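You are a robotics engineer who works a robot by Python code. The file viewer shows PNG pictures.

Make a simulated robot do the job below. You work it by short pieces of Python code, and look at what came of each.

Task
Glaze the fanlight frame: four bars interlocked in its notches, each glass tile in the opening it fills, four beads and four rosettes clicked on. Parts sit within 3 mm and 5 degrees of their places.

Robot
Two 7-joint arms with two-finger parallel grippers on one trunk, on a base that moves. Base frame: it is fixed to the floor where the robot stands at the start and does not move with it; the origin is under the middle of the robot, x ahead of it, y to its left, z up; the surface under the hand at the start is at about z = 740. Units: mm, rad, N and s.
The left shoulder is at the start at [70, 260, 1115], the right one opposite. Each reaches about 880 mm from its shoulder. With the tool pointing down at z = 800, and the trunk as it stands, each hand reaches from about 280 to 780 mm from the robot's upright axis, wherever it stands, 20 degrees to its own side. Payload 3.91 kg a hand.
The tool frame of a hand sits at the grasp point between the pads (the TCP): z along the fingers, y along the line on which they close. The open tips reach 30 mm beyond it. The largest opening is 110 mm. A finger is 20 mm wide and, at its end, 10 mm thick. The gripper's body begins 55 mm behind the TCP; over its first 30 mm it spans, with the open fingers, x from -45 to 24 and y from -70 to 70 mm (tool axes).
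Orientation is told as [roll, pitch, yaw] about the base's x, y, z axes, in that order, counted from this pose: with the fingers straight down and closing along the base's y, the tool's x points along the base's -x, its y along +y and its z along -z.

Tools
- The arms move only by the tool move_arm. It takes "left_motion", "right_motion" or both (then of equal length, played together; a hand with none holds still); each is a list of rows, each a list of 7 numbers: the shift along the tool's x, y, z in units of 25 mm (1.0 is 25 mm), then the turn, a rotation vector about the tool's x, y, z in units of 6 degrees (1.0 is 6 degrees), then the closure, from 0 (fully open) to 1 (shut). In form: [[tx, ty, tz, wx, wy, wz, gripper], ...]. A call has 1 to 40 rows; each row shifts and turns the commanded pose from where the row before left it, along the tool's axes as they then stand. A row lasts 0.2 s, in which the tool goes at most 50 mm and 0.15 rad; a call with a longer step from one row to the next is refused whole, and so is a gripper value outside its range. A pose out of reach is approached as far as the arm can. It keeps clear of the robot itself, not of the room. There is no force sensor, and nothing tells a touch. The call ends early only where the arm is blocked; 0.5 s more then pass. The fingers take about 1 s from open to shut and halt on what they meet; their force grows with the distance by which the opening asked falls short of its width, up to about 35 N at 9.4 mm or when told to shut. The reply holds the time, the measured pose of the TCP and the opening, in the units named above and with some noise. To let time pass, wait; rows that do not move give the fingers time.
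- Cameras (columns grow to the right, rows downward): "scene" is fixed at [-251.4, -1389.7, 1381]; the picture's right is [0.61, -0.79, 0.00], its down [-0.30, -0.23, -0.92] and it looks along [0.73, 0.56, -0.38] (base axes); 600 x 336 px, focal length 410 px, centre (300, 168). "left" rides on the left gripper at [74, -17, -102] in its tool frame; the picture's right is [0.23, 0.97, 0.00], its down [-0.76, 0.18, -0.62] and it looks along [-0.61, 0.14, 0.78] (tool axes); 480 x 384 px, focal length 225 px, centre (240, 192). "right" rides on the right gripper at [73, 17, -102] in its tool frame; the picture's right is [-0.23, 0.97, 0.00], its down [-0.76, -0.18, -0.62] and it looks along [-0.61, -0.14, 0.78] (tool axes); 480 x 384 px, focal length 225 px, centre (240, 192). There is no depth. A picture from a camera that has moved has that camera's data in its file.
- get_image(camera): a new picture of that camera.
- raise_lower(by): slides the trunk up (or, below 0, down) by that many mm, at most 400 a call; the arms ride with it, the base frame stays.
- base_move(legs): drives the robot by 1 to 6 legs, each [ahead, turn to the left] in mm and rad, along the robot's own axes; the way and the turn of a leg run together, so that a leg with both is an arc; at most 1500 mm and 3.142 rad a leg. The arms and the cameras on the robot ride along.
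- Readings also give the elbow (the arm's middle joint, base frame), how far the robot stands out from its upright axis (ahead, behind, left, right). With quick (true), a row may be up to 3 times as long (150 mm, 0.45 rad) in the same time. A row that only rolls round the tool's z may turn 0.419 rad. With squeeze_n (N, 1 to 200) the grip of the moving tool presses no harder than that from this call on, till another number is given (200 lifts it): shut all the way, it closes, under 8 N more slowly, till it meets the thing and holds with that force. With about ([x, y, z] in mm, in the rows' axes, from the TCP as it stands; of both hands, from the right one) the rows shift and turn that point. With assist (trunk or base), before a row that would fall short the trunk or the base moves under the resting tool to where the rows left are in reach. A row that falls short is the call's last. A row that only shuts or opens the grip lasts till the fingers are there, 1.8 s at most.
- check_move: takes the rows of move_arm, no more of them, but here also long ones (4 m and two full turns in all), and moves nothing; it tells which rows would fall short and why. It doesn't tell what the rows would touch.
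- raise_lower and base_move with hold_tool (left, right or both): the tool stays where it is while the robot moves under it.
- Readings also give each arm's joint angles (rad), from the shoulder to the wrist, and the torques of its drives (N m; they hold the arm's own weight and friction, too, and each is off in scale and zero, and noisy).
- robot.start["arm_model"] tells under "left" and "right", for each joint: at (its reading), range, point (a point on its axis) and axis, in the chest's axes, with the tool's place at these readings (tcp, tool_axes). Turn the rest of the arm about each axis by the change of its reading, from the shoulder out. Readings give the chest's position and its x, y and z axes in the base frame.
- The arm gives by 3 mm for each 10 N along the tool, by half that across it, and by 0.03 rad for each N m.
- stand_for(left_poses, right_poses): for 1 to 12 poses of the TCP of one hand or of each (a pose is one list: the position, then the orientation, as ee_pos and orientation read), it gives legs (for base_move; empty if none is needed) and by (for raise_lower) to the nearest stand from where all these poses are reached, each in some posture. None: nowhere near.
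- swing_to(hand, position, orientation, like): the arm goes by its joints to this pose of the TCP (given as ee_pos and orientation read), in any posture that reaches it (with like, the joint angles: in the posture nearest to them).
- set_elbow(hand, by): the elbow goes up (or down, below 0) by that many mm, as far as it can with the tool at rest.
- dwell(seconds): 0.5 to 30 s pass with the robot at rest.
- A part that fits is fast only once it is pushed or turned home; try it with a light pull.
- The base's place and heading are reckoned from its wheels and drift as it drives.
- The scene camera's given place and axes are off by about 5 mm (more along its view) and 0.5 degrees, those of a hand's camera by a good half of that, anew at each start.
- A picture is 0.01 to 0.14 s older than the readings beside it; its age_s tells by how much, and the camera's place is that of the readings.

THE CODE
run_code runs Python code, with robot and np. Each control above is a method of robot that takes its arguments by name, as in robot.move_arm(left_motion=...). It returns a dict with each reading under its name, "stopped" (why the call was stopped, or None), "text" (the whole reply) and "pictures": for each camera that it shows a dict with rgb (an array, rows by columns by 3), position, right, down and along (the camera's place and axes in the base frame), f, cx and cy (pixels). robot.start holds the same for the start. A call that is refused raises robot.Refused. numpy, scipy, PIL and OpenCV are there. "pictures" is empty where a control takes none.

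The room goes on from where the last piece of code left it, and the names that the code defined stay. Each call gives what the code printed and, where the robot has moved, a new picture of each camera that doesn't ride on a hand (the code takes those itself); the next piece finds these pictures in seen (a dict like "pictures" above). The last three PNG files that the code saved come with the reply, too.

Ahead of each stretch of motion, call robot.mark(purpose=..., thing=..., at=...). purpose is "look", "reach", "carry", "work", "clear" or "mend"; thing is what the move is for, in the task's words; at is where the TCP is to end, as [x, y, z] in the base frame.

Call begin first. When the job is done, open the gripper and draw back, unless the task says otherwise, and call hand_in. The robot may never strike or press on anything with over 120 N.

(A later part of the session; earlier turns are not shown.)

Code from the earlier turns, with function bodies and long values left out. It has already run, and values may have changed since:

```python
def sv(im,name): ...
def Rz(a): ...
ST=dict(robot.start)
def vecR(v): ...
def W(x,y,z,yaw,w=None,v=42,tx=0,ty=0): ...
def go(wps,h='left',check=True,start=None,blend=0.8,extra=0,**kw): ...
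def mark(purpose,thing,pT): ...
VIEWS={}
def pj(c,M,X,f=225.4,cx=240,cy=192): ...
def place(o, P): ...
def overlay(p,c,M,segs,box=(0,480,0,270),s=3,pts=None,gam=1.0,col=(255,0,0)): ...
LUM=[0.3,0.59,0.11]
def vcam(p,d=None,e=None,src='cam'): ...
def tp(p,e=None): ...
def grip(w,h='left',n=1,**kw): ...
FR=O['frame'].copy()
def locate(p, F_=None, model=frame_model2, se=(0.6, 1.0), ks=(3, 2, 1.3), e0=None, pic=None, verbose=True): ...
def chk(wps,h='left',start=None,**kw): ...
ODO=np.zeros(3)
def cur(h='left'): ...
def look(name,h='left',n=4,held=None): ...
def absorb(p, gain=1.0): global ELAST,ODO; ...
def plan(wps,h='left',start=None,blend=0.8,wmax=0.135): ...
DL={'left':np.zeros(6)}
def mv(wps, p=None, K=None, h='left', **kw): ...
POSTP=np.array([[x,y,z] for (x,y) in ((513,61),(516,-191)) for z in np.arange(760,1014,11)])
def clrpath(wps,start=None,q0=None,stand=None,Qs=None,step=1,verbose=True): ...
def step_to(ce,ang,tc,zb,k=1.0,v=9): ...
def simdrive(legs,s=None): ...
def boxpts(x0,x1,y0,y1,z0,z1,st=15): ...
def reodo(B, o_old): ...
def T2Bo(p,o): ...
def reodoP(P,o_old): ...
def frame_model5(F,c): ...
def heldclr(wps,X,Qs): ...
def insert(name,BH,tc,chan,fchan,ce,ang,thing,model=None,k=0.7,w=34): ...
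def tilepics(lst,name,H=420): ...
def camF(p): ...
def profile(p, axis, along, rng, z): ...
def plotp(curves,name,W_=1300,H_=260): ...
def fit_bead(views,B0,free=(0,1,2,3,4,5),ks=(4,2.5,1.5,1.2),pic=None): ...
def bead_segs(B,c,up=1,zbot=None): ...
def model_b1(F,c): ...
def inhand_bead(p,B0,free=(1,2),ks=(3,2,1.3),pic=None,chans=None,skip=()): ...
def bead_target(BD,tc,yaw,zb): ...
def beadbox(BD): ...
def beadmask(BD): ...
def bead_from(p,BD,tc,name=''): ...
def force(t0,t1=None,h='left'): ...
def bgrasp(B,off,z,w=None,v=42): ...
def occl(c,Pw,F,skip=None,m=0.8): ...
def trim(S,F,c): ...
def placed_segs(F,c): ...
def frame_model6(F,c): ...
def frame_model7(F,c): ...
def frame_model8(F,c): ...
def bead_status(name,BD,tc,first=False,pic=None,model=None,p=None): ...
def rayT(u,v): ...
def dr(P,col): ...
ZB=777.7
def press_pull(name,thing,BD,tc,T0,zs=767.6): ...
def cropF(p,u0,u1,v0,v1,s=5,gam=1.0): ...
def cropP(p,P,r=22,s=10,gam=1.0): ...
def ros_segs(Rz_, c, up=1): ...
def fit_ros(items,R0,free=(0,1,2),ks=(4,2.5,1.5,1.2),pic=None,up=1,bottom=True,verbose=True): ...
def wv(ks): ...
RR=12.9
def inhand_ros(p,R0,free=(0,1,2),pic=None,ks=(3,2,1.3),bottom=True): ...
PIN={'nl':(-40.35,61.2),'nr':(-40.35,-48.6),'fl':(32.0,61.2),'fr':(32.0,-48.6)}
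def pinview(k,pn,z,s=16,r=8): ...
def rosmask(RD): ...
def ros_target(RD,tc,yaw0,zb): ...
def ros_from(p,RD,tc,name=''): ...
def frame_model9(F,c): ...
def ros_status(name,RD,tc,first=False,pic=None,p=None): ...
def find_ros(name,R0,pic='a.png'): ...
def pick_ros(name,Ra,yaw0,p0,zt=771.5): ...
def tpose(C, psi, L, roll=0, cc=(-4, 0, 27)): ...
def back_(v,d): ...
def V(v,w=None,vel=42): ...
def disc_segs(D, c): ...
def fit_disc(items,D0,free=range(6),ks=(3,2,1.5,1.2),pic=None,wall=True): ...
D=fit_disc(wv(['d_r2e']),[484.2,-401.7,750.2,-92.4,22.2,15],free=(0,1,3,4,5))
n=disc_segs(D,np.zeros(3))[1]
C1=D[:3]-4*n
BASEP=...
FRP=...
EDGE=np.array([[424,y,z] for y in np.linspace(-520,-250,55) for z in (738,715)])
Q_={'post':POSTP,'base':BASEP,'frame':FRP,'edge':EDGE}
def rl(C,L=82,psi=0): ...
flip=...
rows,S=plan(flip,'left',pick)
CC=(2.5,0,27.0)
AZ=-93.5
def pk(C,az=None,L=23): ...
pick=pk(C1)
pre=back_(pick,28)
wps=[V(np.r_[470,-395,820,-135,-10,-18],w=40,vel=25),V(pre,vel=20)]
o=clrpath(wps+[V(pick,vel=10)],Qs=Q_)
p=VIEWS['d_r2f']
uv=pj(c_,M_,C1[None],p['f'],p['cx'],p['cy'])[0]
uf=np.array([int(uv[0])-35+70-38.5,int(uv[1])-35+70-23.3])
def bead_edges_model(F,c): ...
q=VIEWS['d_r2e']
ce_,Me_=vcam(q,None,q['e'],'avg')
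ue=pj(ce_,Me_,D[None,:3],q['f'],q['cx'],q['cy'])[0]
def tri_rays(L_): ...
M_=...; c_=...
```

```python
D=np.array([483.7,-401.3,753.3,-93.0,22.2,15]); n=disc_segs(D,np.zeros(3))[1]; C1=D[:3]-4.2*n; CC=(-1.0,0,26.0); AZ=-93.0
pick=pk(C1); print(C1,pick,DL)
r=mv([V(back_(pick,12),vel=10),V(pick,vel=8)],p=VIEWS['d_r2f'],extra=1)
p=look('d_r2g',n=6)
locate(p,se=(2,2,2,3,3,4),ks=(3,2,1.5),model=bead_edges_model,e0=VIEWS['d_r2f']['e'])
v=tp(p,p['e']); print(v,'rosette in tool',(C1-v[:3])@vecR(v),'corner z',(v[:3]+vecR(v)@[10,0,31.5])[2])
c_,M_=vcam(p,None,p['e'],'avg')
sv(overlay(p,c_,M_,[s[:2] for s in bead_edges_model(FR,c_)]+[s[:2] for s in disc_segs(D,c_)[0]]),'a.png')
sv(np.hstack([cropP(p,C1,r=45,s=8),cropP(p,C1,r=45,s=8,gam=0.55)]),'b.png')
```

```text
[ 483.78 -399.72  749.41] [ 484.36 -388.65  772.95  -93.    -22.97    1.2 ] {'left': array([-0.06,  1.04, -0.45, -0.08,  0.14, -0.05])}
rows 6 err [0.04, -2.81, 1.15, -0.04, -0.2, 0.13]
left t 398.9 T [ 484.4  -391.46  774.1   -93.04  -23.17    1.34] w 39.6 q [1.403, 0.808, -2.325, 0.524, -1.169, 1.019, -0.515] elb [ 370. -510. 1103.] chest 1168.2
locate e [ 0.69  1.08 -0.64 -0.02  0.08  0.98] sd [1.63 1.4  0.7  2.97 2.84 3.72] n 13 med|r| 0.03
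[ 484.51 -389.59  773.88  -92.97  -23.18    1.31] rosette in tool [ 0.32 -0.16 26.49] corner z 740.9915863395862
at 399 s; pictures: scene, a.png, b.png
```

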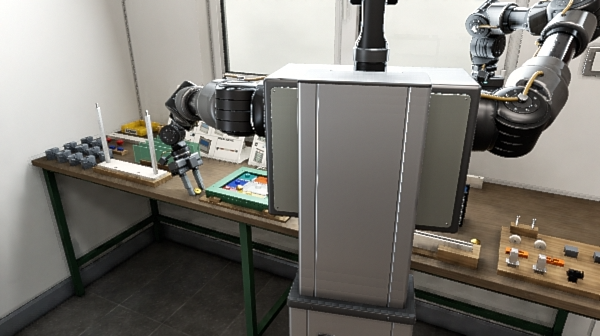

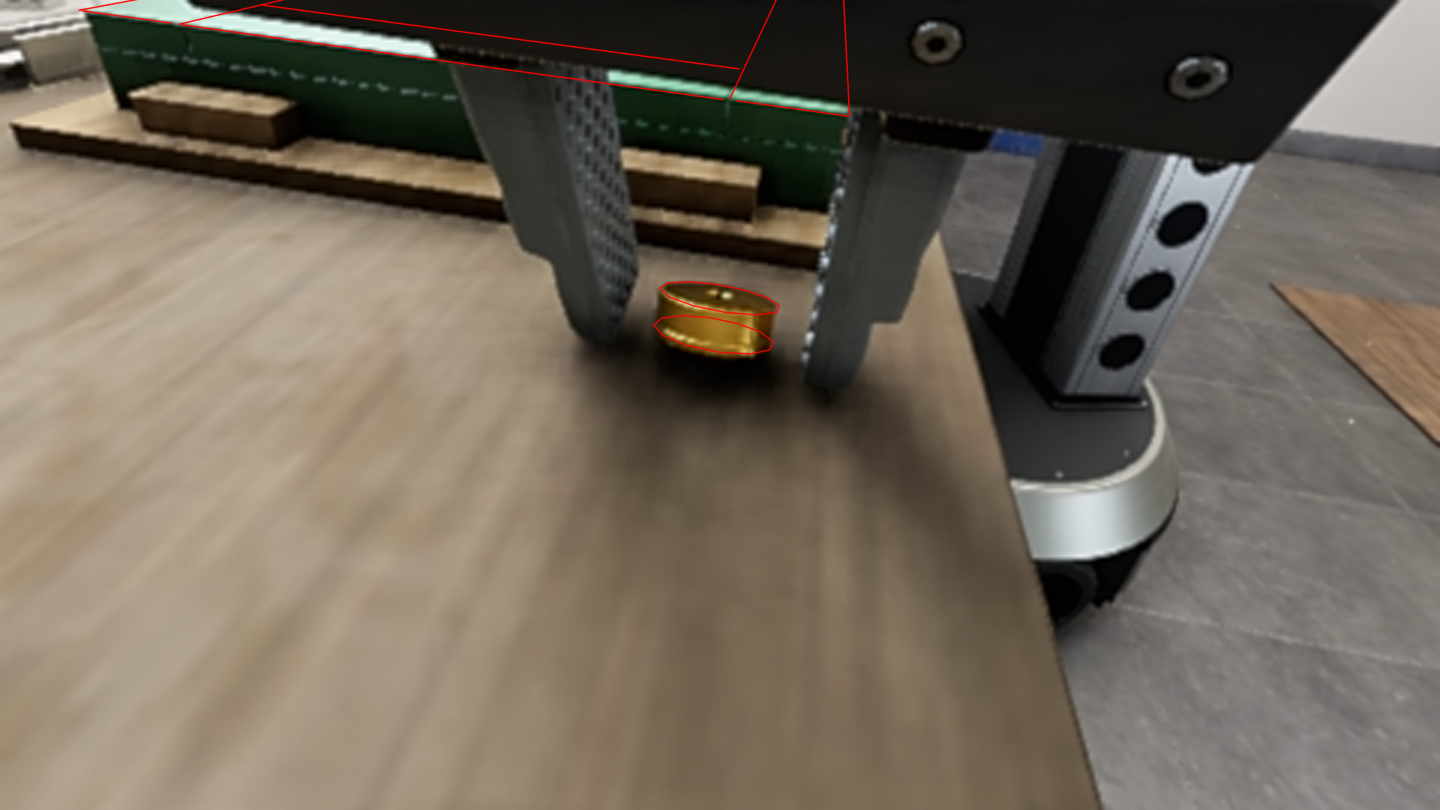

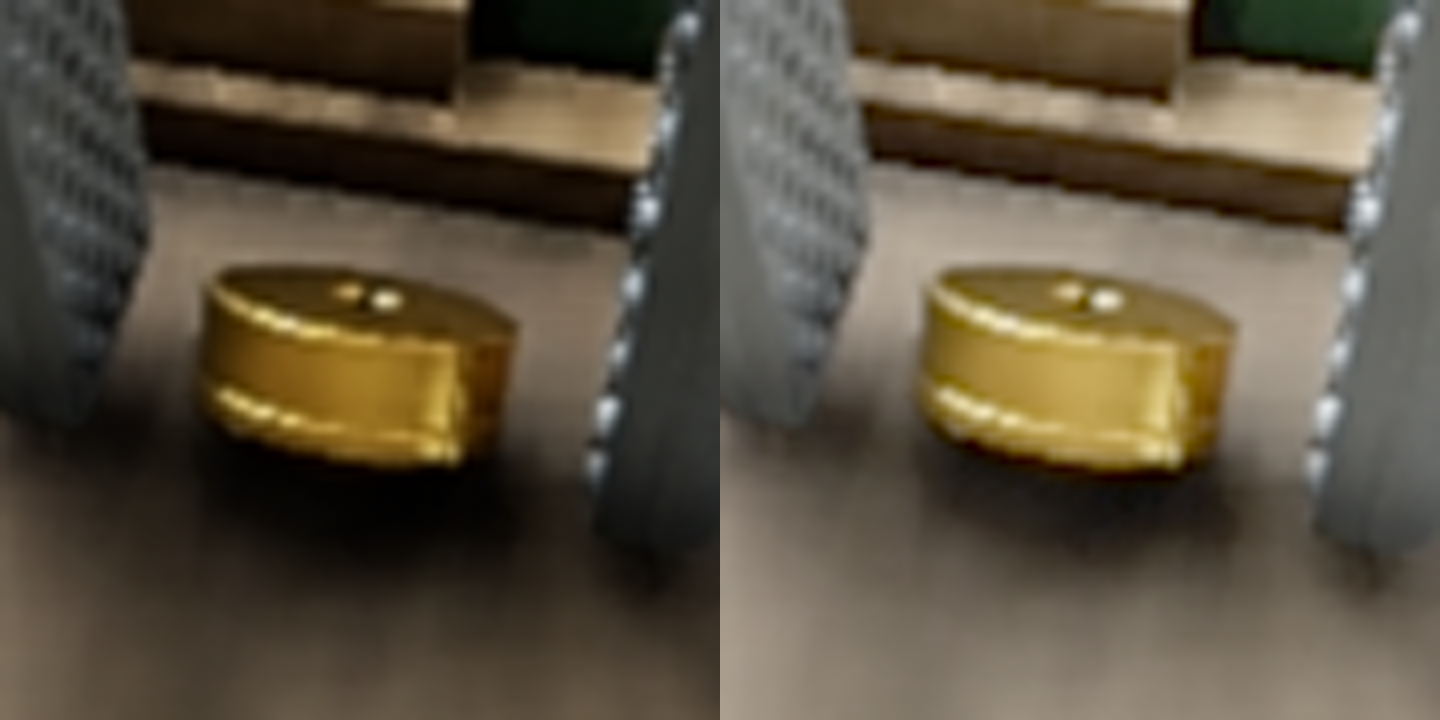

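```python
grip(0,squeeze_n=15)
p=look('d_r2h',n=4); p['e']=VIEWS['d_r2g']['e']
sv(np.hstack([cropP(p,C1,r=45,s=8),cropP(p,C1,r=45,s=8,gam=0.55)]),'b.png')
CC=(0.3,0,26.5); c=cur()
def rl(C,L=88,psi=0): return tpose(C,psi,L,0,CC)
flip=[V(c+[0,3,28,0,0,0],vel=10),V(rl([494,-378,792],L=48,psi=12),vel=20),V(rl([487,-368,772]),vel=15),V(rl([485,-366,760]),vel=8)]
o2=clrpath(flip,Qs=Q_); print(chk(flip))
rows,S=plan(flip,'left'); print(np.array([s[:3]+vecR(s)@CC for s in S]).round().astype(int).tolist())
Hb=np.array([[x,y,z] for x in (-45,-30,-15,24) for y in (-53,0,53) for z in (-55,-70,-85)])
def tableclr(s):
    P=s[:3]+Hb@vecR(s).T; dx=np.maximum(424-P[:,0],0); dz=np.maximum(P[:,2]-738.1,0); return np.hypot(dx,dz).min()
print([round(tableclr(s)) for s in S])
```

```text
left t 400.3 T [ 484.35 -391.24  774.5   -93.04  -23.17    1.34] w 25.4 q [1.405, 0.808, -2.33, 0.524, -1.169, 1.023, -0.515] elb [ 372. -512. 1102.] chest 1168.2
bad [] maxq2 1.54 margin [1.0, 1.03, 0.1, 0.62, 0.35, 1.01, 1.09] wall 725
   {'post': [297, 118, 77, 85, 55], 'base': [382, 224, 148, 111, 48], 'frame': [289, 205, 152, 73, 56], 'edge': [319, 169, 108, 15, 21]} end q [-0.15, 1.01, -0.44, 1.06, 0.52, 0.74, -1.91] P [[91, -527, 953], [212, -416, 787], [269, -366, 767]]
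(25, 'every row is in reach')
[[484, -401, 750], [484, -401, 751], [484, -401, 758], [484, -400, 768], [484, -398, 776], [485, -397, 778], [486, -395, 778], [487, -393, 779], [488, -392, 780], [489, -390, 780], [490, -388, 781], [491, -387, 783], [491, -385, 784], [492, -383, 786], [493, -382, 787], [493, -380, 789], [494, -379, 791], [494, -377, 790], [493, -376, 786], [492, -374, 783], [491, -372, 779], [490, -370, 776], [488, -369, 772], [486, -367, 766], [485, -366, 761], [485, -366, 760]]
[77, 78, 85, 95, 103, 103, 101, 100, 100, 100, 97, 93, 89, 85, 83, 81, 79, 69, 56, 43, 32, 23, 21, 21, 21, 22]
at 400 s; pictures: scene, b.png
```

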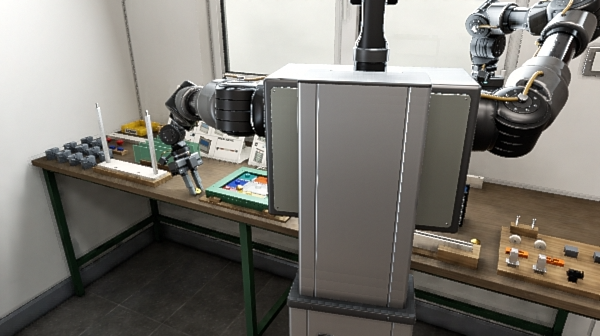

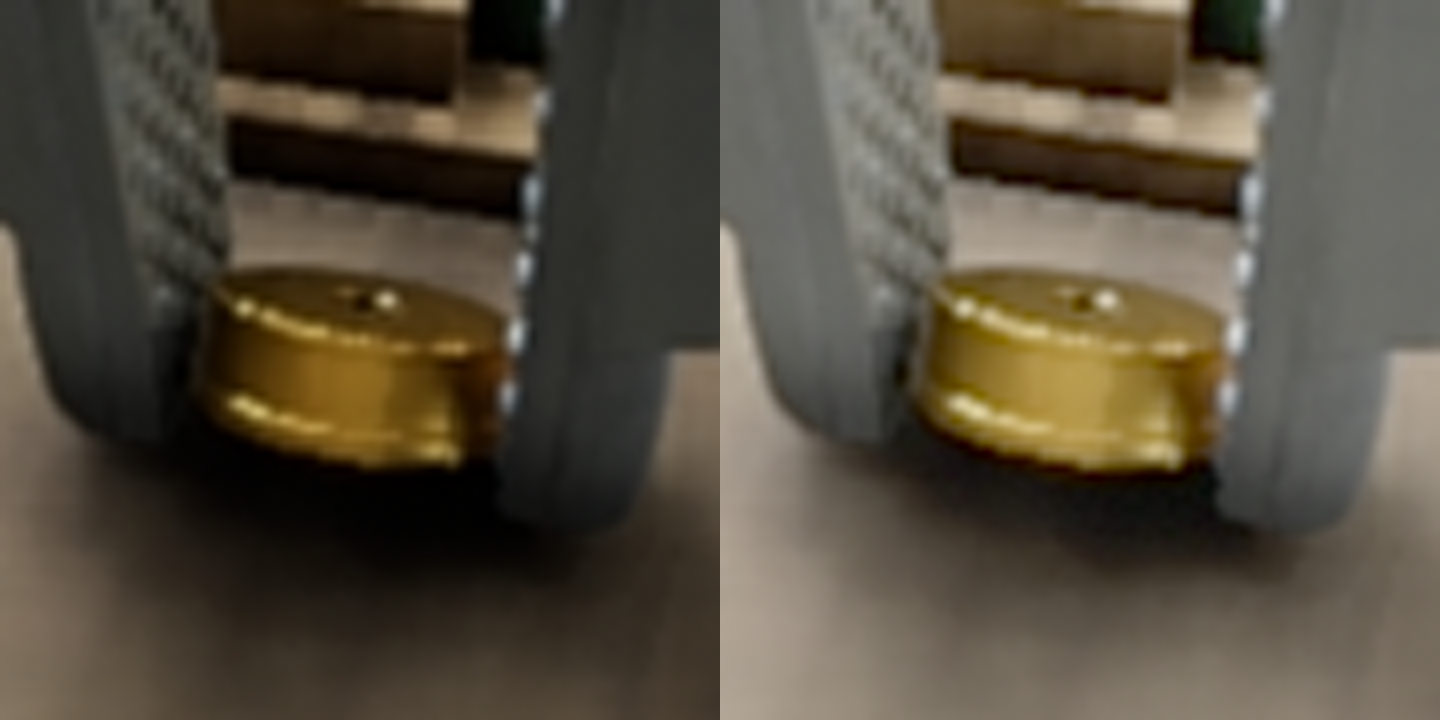

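```python
flip[-1]=V(rl([484,-366,763]),vel=8)
mark('mend','rosette 2: turn it over and set it down',rl([484,-366,750.5]))
r=mv(flip,p=VIEWS['d_r2h'],extra=2)
p=look('d_r2i',n=6); print(tp(p))
c_,M_=vcam(p,None,None,'avg')
sv(overlay(p,c_,M_,[s[:2] for s in frame_model8(FR,c_)],box=(0,480,0,384),s=3),'a.png')
v=tp(p); Cw=v[:3]+vecR(v)@CC; print('contact',Cw)
sv(np.hstack([cropP(p,Cw,r=45,s=8),cropP(p,Cw,r=45,s=8,gam=0.55)]),'b.png')
```

```text
rows 26 err [0.41, -2.0, -0.93, -0.31, -0.42, 0.11]
left t 405.5 T [ 457.91 -368.    762.7  -180.31   -0.42  -87.89] w 25.4 q [0.353, 1.019, -1.688, 0.634, 1.384, 0.302, -1.173] elb [ 169. -517.  956.] chest 1170.7
[ 456.66 -367.02  761.98 -180.27   -0.41  -87.91]
contact [ 483.15 -367.14  761.32]
at 406 s; pictures: scene, a.png, b.png
```

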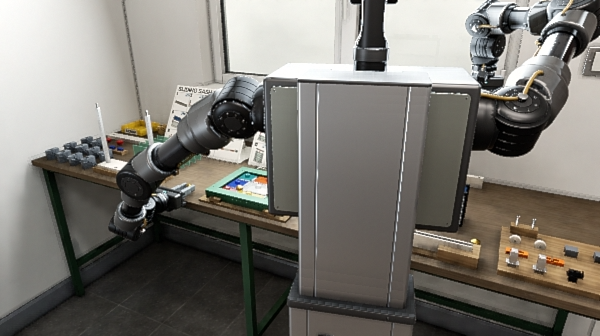

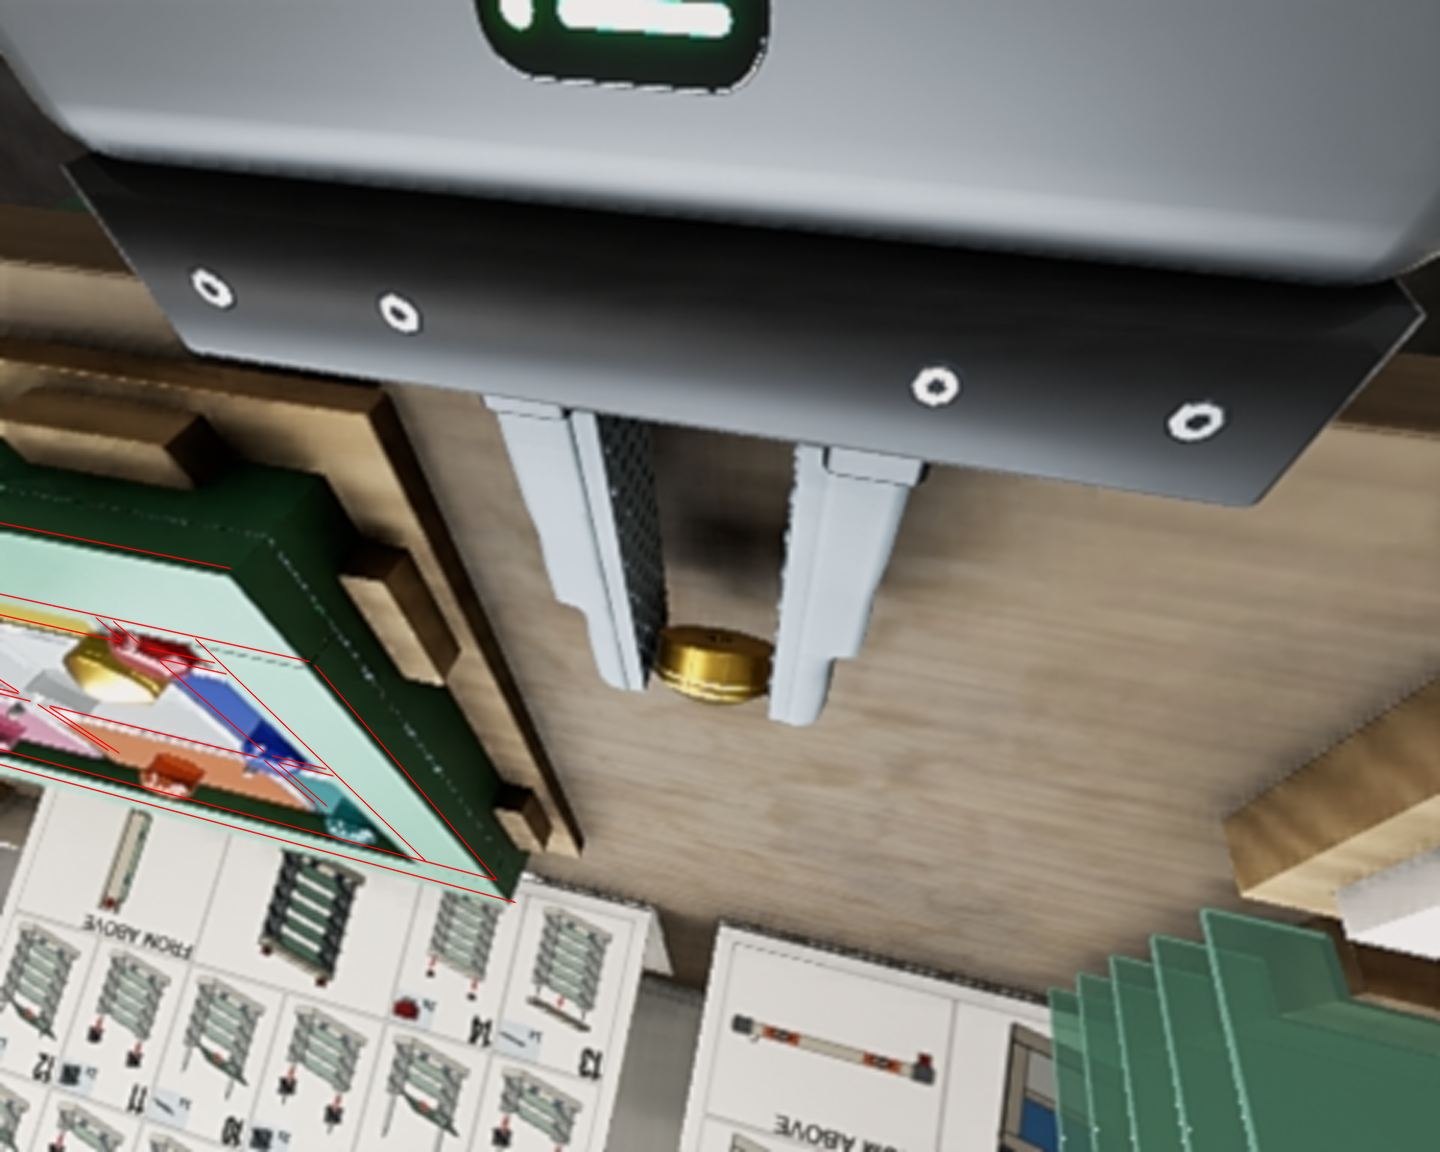

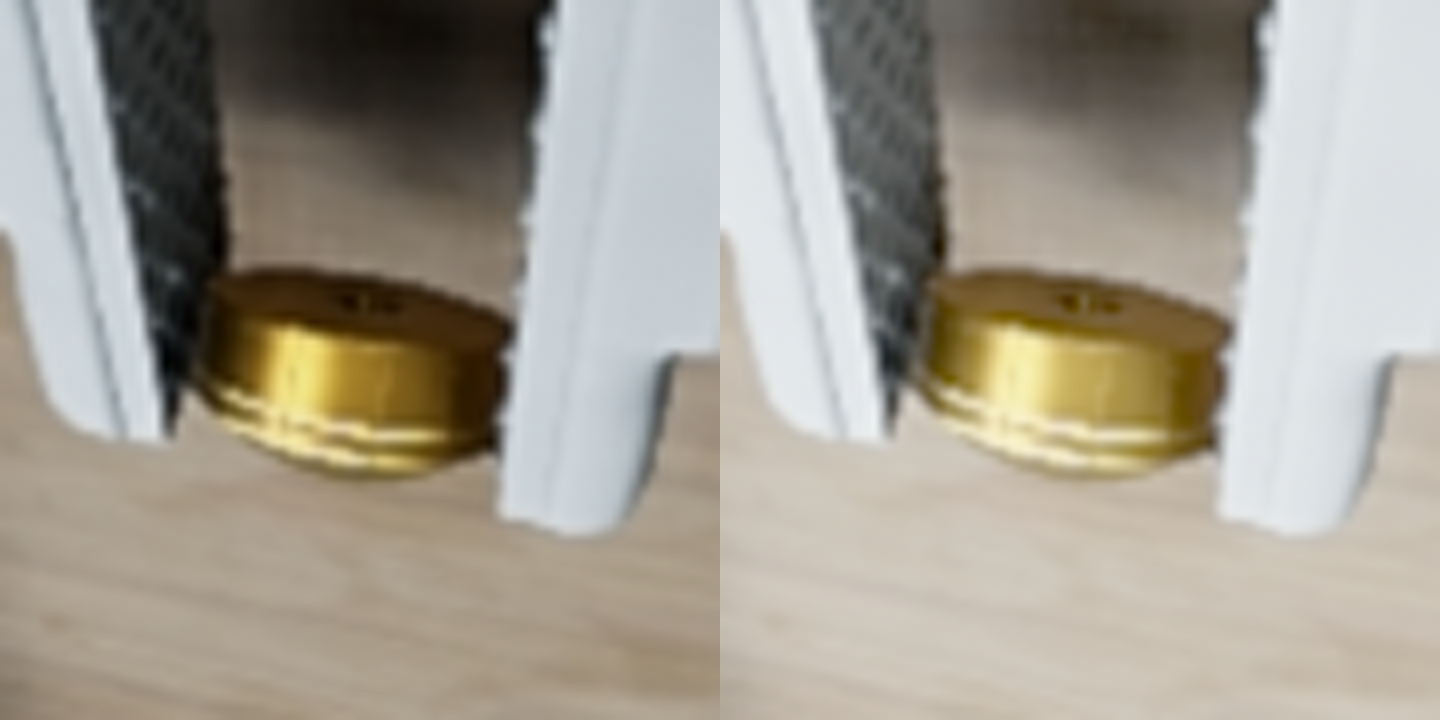

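```python
locate(p,se=(2,2,2,3,3,4),ks=(3,2,1.5),model=bead_edges_model)
v=tp(p,p['e']); Cw=v[:3]+vecR(v)@CC; print('contact',Cw,v)
T0=np.array(ST['left_joint torques']); a=cur(); dz=750.4-Cw[2]
r=go([V(a+[0,0,dz*0.6,0,0,0],vel=5),V(a+[0,0,dz,0,0,0],vel=3)],start=a,blend=0.4,extra=2); print(force(T0))
p=look('d_r2j',n=4); locate(p,se=(2,2,2,3,3,4),ks=(3,2,1.5),model=bead_edges_model); v=tp(p,p['e']); Cw=v[:3]+vecR(v)@CC; print('contact',Cw)
sv(np.hstack([cropP(p,Cw,r=45,s=8),cropP(p,Cw,r=45,s=8,gam=0.55)]),'b.png')
if Cw[2]<752.5:
    grip(38); p=look('d_r2k',n=4); p['e']=VIEWS['d_r2j']['e']
    sv(overlay(p,*vcam(p,None,None,'avg'),[]),'a.png')
```

```text
locate e [-0.78 -1.23 -1.54  4.16  2.62  7.29] sd [0.63 0.8  0.49 1.58 1.33 2.57] n 192 med|r| 0.18
contact [ 482.37 -368.18  759.71] [ 455.87 -368.25  760.45 -180.09    0.24  -87.76]
rows 6 err [-1.93, 0.97, 0.31, 0.04, 0.0, 0.23]
left t 406.8 T [ 455.98 -367.03  753.7  -180.27   -0.42  -87.66] w 25.4 q [0.284, 0.988, -1.504, 0.607, 1.328, 0.421, -1.208] elb [ 165. -525.  944.] chest 1171.0
[ 0.53 -0.47  0.73 -0.03  0.03 -0.  ]
locate e [-0.96 -0.52 -1.36  2.99  1.79  2.94] sd [0.72 0.91 0.48 1.57 1.3  2.88] n 178 med|r| 0.18
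contact [ 481.   -367.96  751.16]
left t 407.6 T [ 456.15 -366.76  753.6  -180.28   -0.42  -87.66] w 38.7 q [0.284, 0.986, -1.503, 0.602, 1.328, 0.424, -1.204] elb [ 163. -526.  946.] chest 1171.0
at 408 s; pictures: scene, b.png, a.png
```

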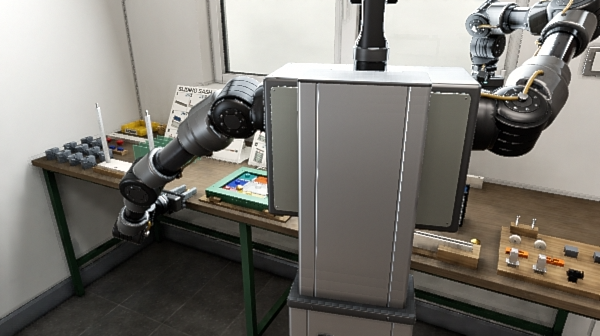

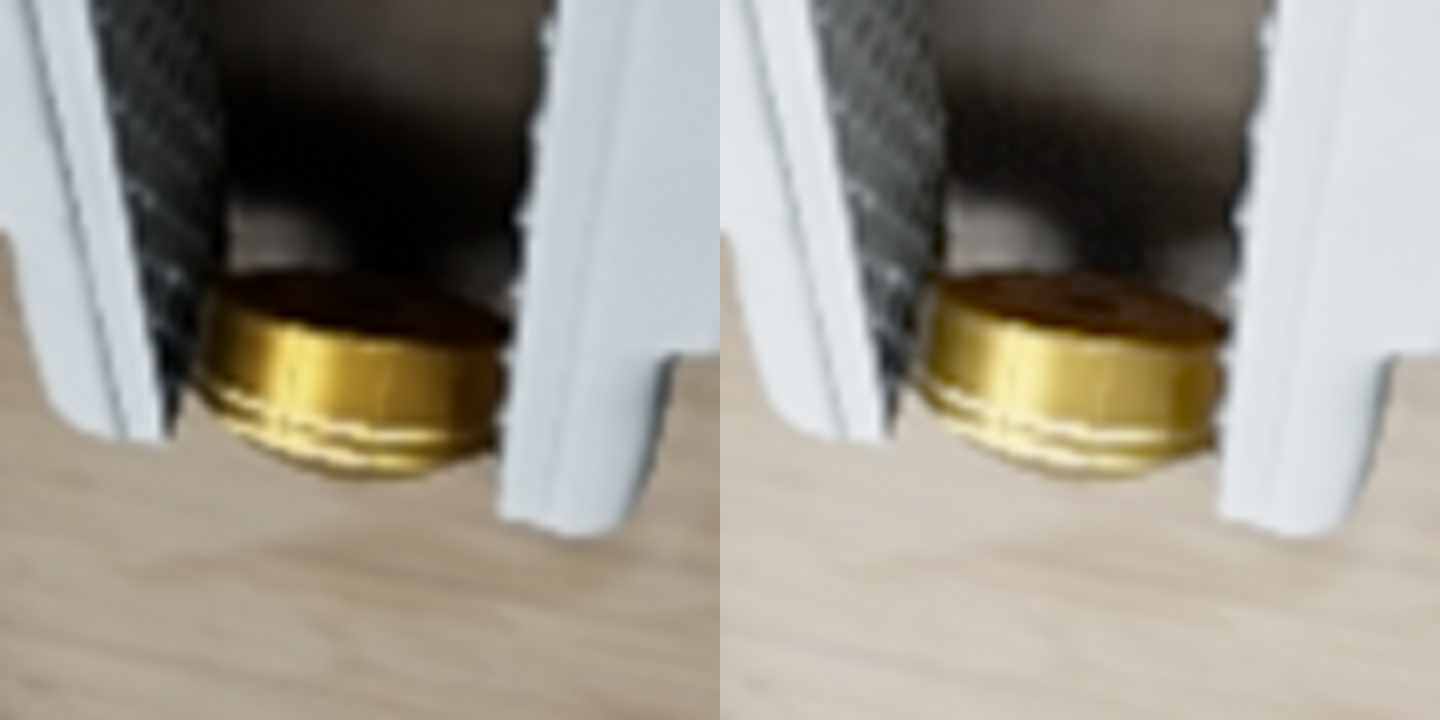

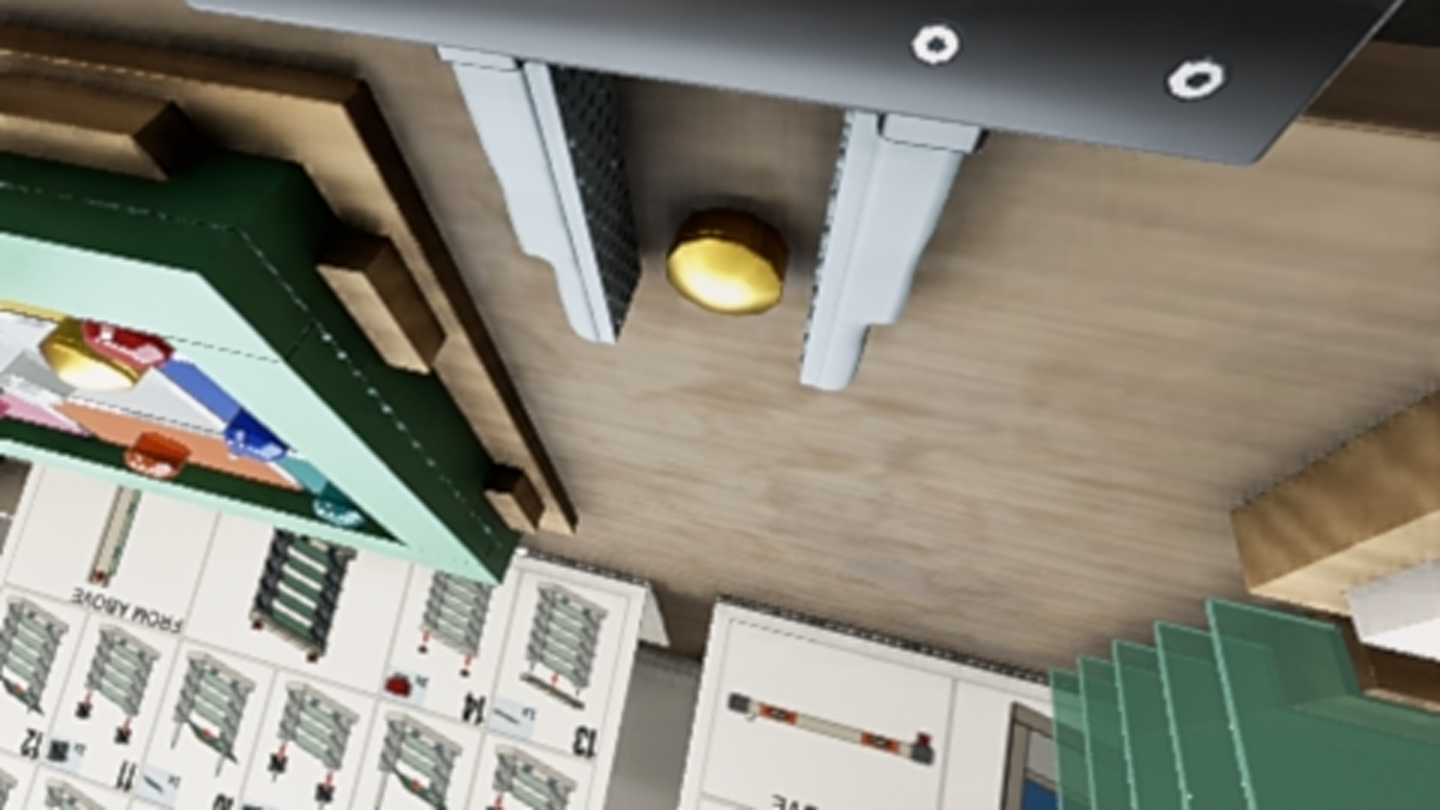

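```python
Ra=find_ros('d_r2k',[473,-368],pic='c.png')
yaw=Ra[2]+15; yaw+=30*round((-170-yaw)/30); c=cur()
def tp2(C,psi,L): return tpose(C,psi,L,0,(0,0,26.5))
wps=[V(c+[0,0,22,0,0,0],w=38,vel=12),V(tp2([Ra[0],Ra[1],778],(yaw+180)/2,45),vel=25),W(Ra[0],Ra[1],797,yaw,v=20)]
o=clrpath(wps,Qs=Q_); print(chk(wps+[W(Ra[0],Ra[1],771,yaw)]))
rows,S=plan(wps); print([round(tableclr(s)) for s in S]); print([round((s[:3]+np.array([[-10,0,31.5],[10,0,31.5]])@vecR(s).T)[:,2].min()) for s in S])
mark('mend','rosette 2: grip it again from above',np.r_[Ra[:2],771])
DL['left']=np.zeros(6)
r=mv(wps,p=VIEWS['d_r2k'],extra=1,squeeze_n=200)
p=look('d_r2l'); print(tp(p))
Ra=find_ros('d_r2l',Ra); Rb,_=fit_ros(wv(['d_r2l']),Ra,free=(0,1,2,3),ks=(1.5,1.2))
sv(overlay(p,*vcam(p,None,None,'avg'),[]),'b.png')
```

```text
blob [ 471.71 -366.68  746.2 ] 576
rosette [ 474.24 -367.41   12.02  746.2    12.9 ] n 102 rms 0.54
bad [] maxq2 1.52 margin [1.08, 1.05, 0.71, 0.66, 0.22, 1.42, 1.1] wall 771
   {'post': [322, 146, 131, 139, 124], 'base': [382, 250, 172, 113, 92], 'frame': [290, 216, 166, 87, 70], 'edge': [280, 177, 109, 14, 24]} end q [1.46, 1.12, -1.85, 1.13, -1.21, 0.11, -1.84] P [[273, -463, 1142], [476, -376, 1064], [474, -367, 987]]
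(16, 'every row is in reach')
[23, 23, 24, 25, 29, 37, 47, 57, 67, 77, 83, 90, 96, 103, 109, 113, 114]
[742, 744, 751, 761, 764, 764, 764, 765, 766, 767, 765, 764, 764, 764, 765, 765, 766]
rows 17 err [2.16, 0.25, 1.4, -0.04, 0.14, -0.52]
left t 411.5 T [ 476.41 -367.15  798.4  -183.02    0.14   -0.52] w 38.7 q [1.342, 1.129, -1.611, 1.1, -1.299, 0.026, -1.911] elb [ 269. -467. 1126.] chest 1170.7
[ 475.76 -367.31  799.16 -183.06    0.13   -0.51]
blob [ 471.73 -366.5   746.2 ] 725
rosette [ 472.49 -366.89   13.5   746.2    12.9 ] n 86 rms 0.18
rosette [ 472.62 -366.86   13.5   746.47   12.9 ] n 86 rms 0.18
at 412 s; pictures: scene, c.png, a.png, b.png
```

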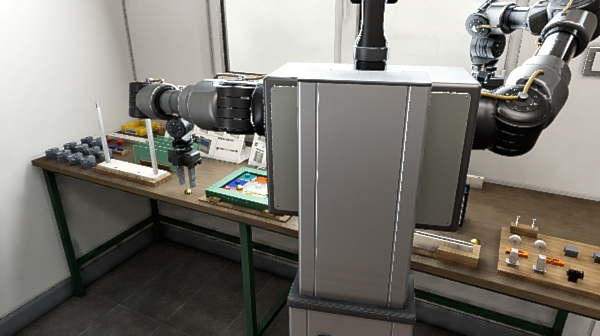

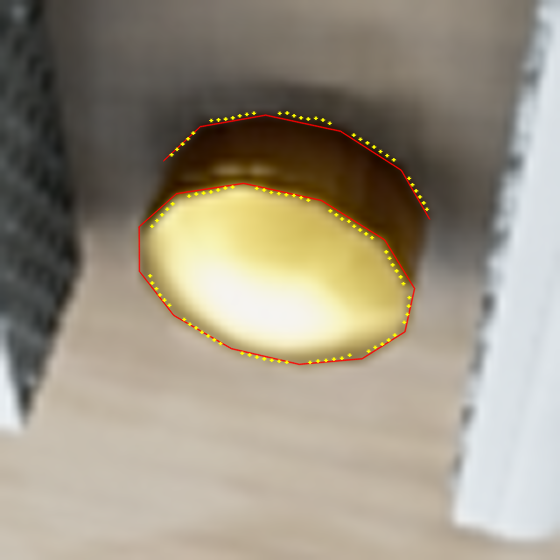

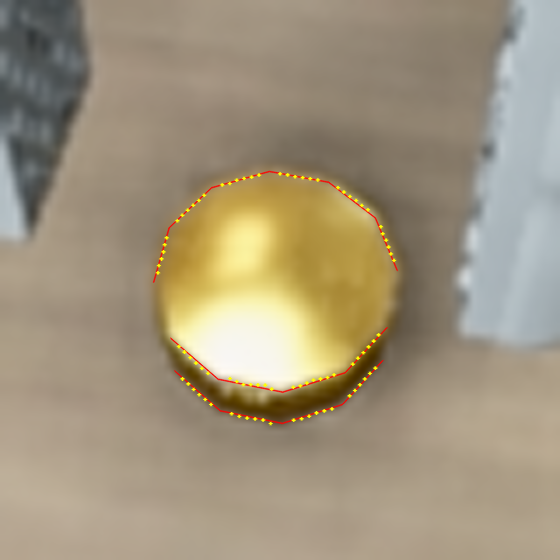

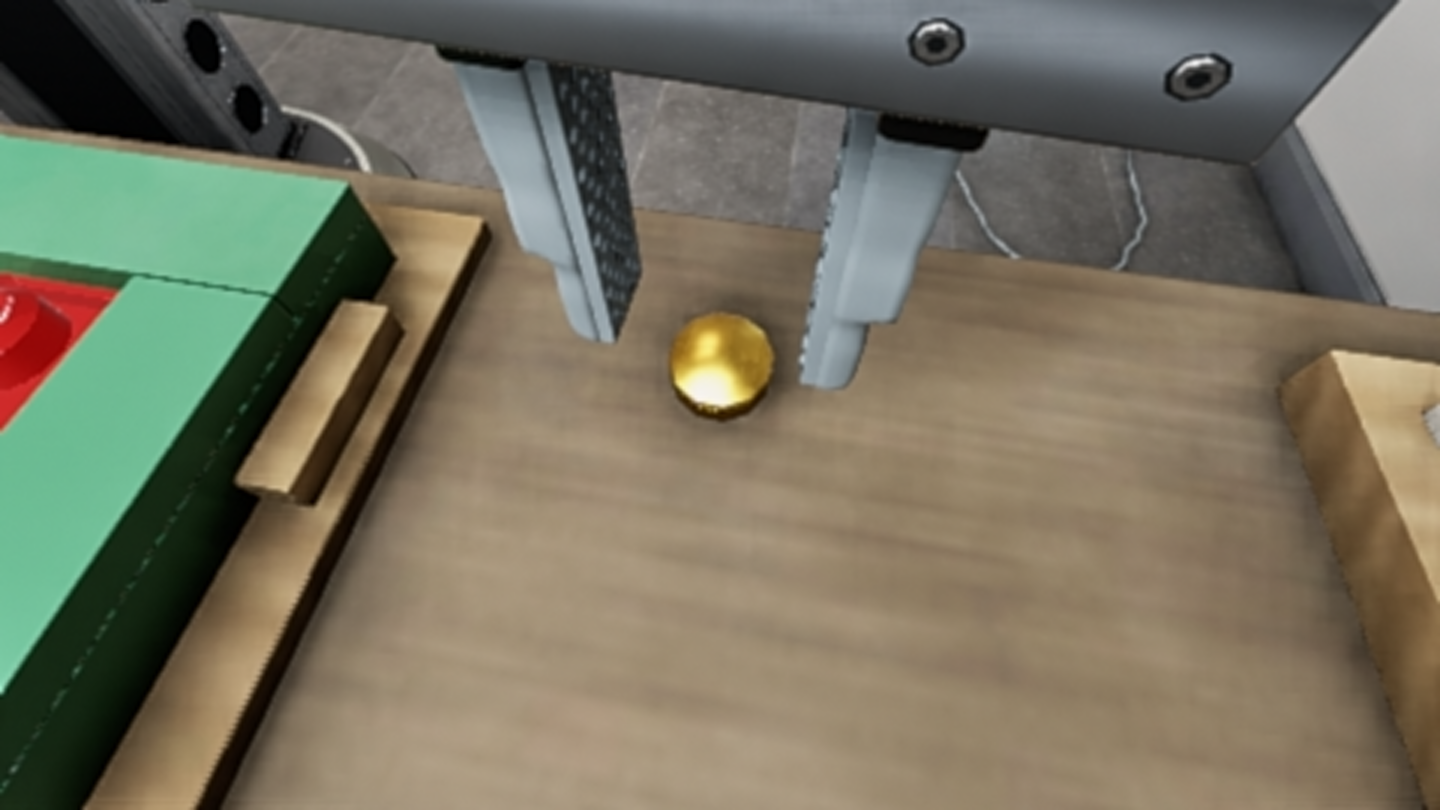

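```python
def pick_ros(name,Ra,yaw0,p0,zt=771.5,sq=20):
    yaw=Ra[2]+15; yaw+=30*round((yaw0-yaw)/30)
    r=mv([W(Ra[0],Ra[1],784,yaw,v=12),W(Ra[0],Ra[1],zt,yaw,v=10)],p=p0,extra=1)
    return close_ros(name,Ra,sq)
def close_ros(name,Ra,sq=20):
    p=look(name+'b'); v=tp(p); print(v)
    Rb,_=fit_ros(wv([name+'b']),Ra,free=(0,1,2),ks=(4,2.5,1.5,1.2),pic='a.png')
    Rc,_=fit_ros(wv([name+'b']),Rb,free=(0,1,2,3),ks=(1.5,1.2))
    d=(Rc[:2]-v[:2])@vecR(v)[:2,:2]; dep=0.5*(2*v[2]-Rb[3]-Rc[3]); print('in tool',d,v[2]-Rb[3],v[2]-Rc[3])
    if np.abs(d).max()<3.5 and 23.0<dep<25.2:
        grip(0,squeeze_n=sq); p=look(name+'c')
        RD=inhand_ros(p,[d[0],0.2,15,dep,RR],pic='b.png'); R2_=inhand_ros(p,RD,free=(0,1,2,3),ks=(1.5,1.2)); return RD,R2_
    return None,(d,dep)
RDa,RDb=pick_ros('d_r2m',Ra,-182,VIEWS['d_r2l'],zt=771.2)
```

```text
rows 6 err [2.2, -0.99, -1.0, 0.14, -0.23, 0.01]
left t 412.9 T [ 474.69 -367.88  770.2  -181.36   -0.23    0.01] w 38.7 q [1.279, 1.1, -1.618, 1.047, -1.239, 0.04, -1.901] elb [ 277. -471. 1110.] chest 1170.7
[ 474.12 -368.13  770.83 -181.34   -0.2     0.01]
rosette [ 472.43 -367.56   13.8   746.2    12.9 ] n 98 rms 0.25
rosette [ 472.97 -367.45   13.9   747.13   12.9 ] n 98 rms 0.21
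in tool [-1.17 -0.65] 24.631383592863813 23.702814220830874
left t 414.2 T [ 474.21 -368.17  770.6  -181.36   -0.23    0.01] w 25.3 q [1.279, 1.101, -1.616, 1.049, -1.241, 0.038, -1.901] elb [ 276. -469. 1113.] chest 1170.7
rosette [-0.42  0.15 15.22 24.17 12.9 ] n 82 rms 0.27
rosette [-0.36  0.13 15.32 24.07 12.9 ] n 82 rms 0.27
at 414 s; pictures: scene, a.png, b.png
```

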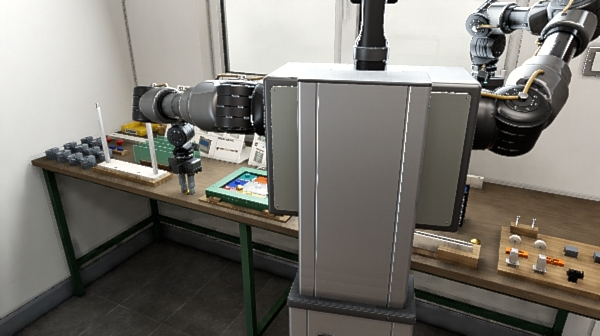

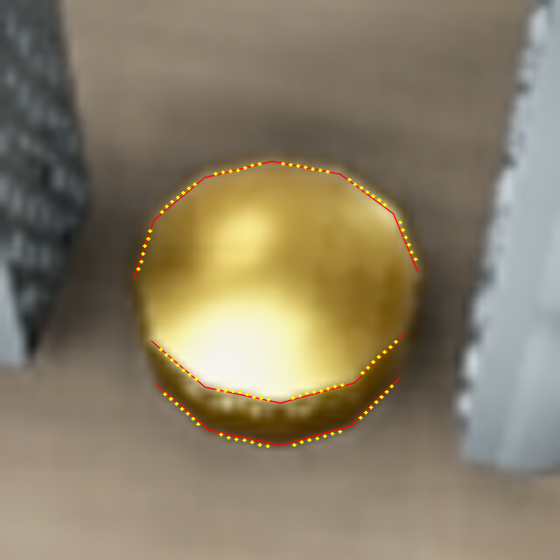

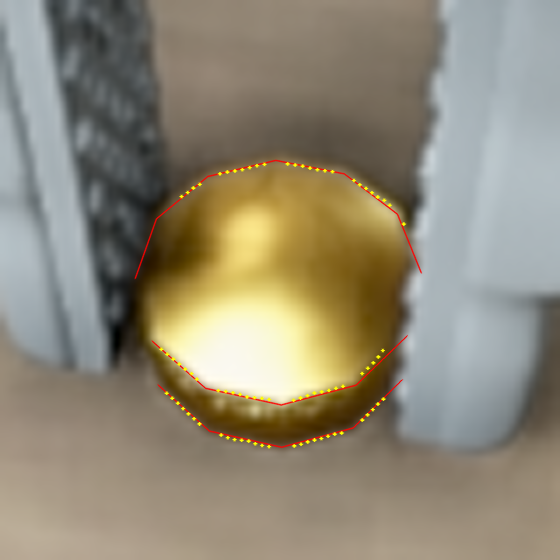

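```python
RD=np.array([-0.38,0.15,15.3,24.1,RR])
tc=np.array(PIN['nr']); tg=ros_target(RD,tc,-165,782); print(tg); c=cur()
mark('carry','rosette 2',ros_target(RD,tc,-165,766.7))
wps=[W(c[0]+2,c[1],c[2]+20,c[3],v=15),W(c[0]+32,c[1]-22,830,c[3]+3,v=28),W(550,-520,832,-170,v=30),W(tg[0]+2,tg[1]+18,828,tg[3],v=30),W(*tg,v=16)]
r=mv(wps,extra=1)
p,ce,ang=ros_status('d_r2n',RD,tc,first=True,pic='a.png')
if ST['left_width']>20: Rh=inhand_ros(p,RD,pic='b.png',bottom=False)
```

```text
[ 536.74 -656.25  814.1  -163.92]
rows 17 err [2.47, 0.24, 0.1, -0.14, -0.14, -0.34]
left t 417.8 T [ 539.21 -656.01  814.2  -164.06   -0.14   -0.34] w 25.3 q [1.555, 0.836, -1.895, 1.916, -1.251, -0.126, -0.494] elb [ 376. -504. 1154.] chest 1170.9
locate e [ 1.6   1.64 -0.72 -1.76 -0.27 -4.3 ] sd [0.12 0.07 0.08 0.75 0.9  0.65] n 432 med|r| 0.25
d_r2n off [4.58 2.03] ang -0.37 z bottom 781.86 tilt [-0.16 -0.35] w 25.3
rosette [-0.39  0.3  16.18 24.1  12.9 ] n 52 rms 0.47
at 418 s; pictures: scene, a.png, b.png
```

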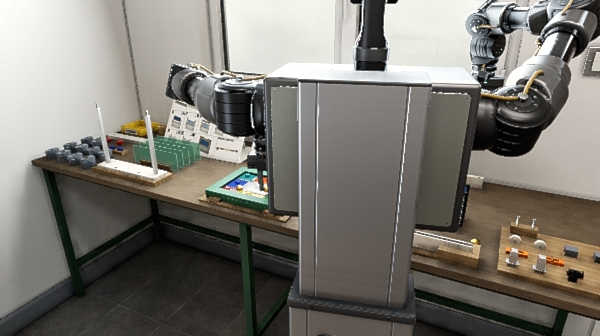

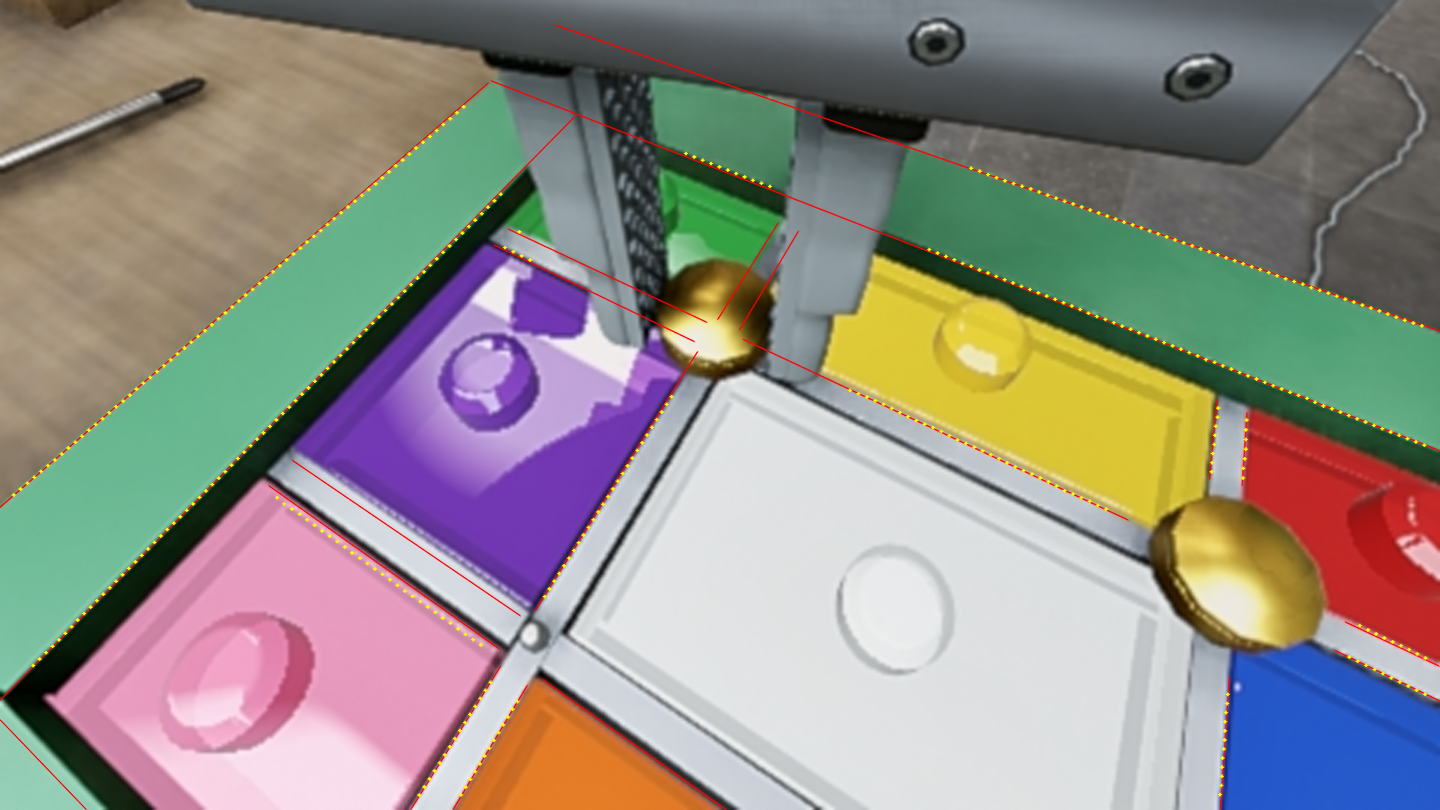

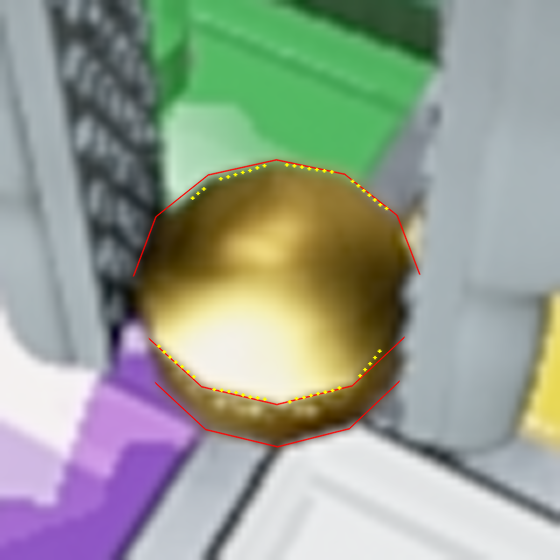

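```python
locate(p,se=(6,6,0.9,1.2,1.2,10),ks=(2,1.5,1.2),e0=p['e'],model=frame_model9); ce,ang=ros_from(p,RD,tc)
sv(np.hstack([pinview('d_r2n','fr',772.7,s=20,r=12),pinview('d_r2d','fr',772.7,s=20,r=12),pinview('d_r2d','fr',766.7,s=20,r=12)]),'c.png')
absorb(p)
step_to(ce,ang,tc,775.5,k=0.85,v=6)
p,ce,ang=ros_status('d_r2o',RD,tc,pic='a.png')
```

```text
locate e [ 2.84  1.25 -0.26  0.33  1.15  1.21] sd [0.05 0.05 0.05 0.62 0.79 0.32] n 489 med|r| 0.08
 off [5.78 1.69] ang -0.05 z bottom 782.31 tilt [-0.04 -0.27] w 25.3
rows 4 err [-1.24, -0.54, 1.11, -0.05, -0.14, -0.34]
left t 418.7 T [ 535.92 -656.8   808.5  -163.99   -0.14   -0.34] w 25.3 q [1.541, 0.843, -1.899, 1.93, -1.243, -0.143, -0.487] elb [ 377. -502. 1153.] chest 1170.9
locate e [ 0.3   0.04 -0.62 -0.22  1.05 -0.35] sd [0.06 0.06 0.05 0.71 1.07 0.42] n 459 med|r| 0.1
d_r2o off [-0.14 -0.16] ang -0.04 z bottom 776.00 tilt [-0.08 -0.28] w 25.3
at 419 s; pictures: scene, c.png, a.png
```

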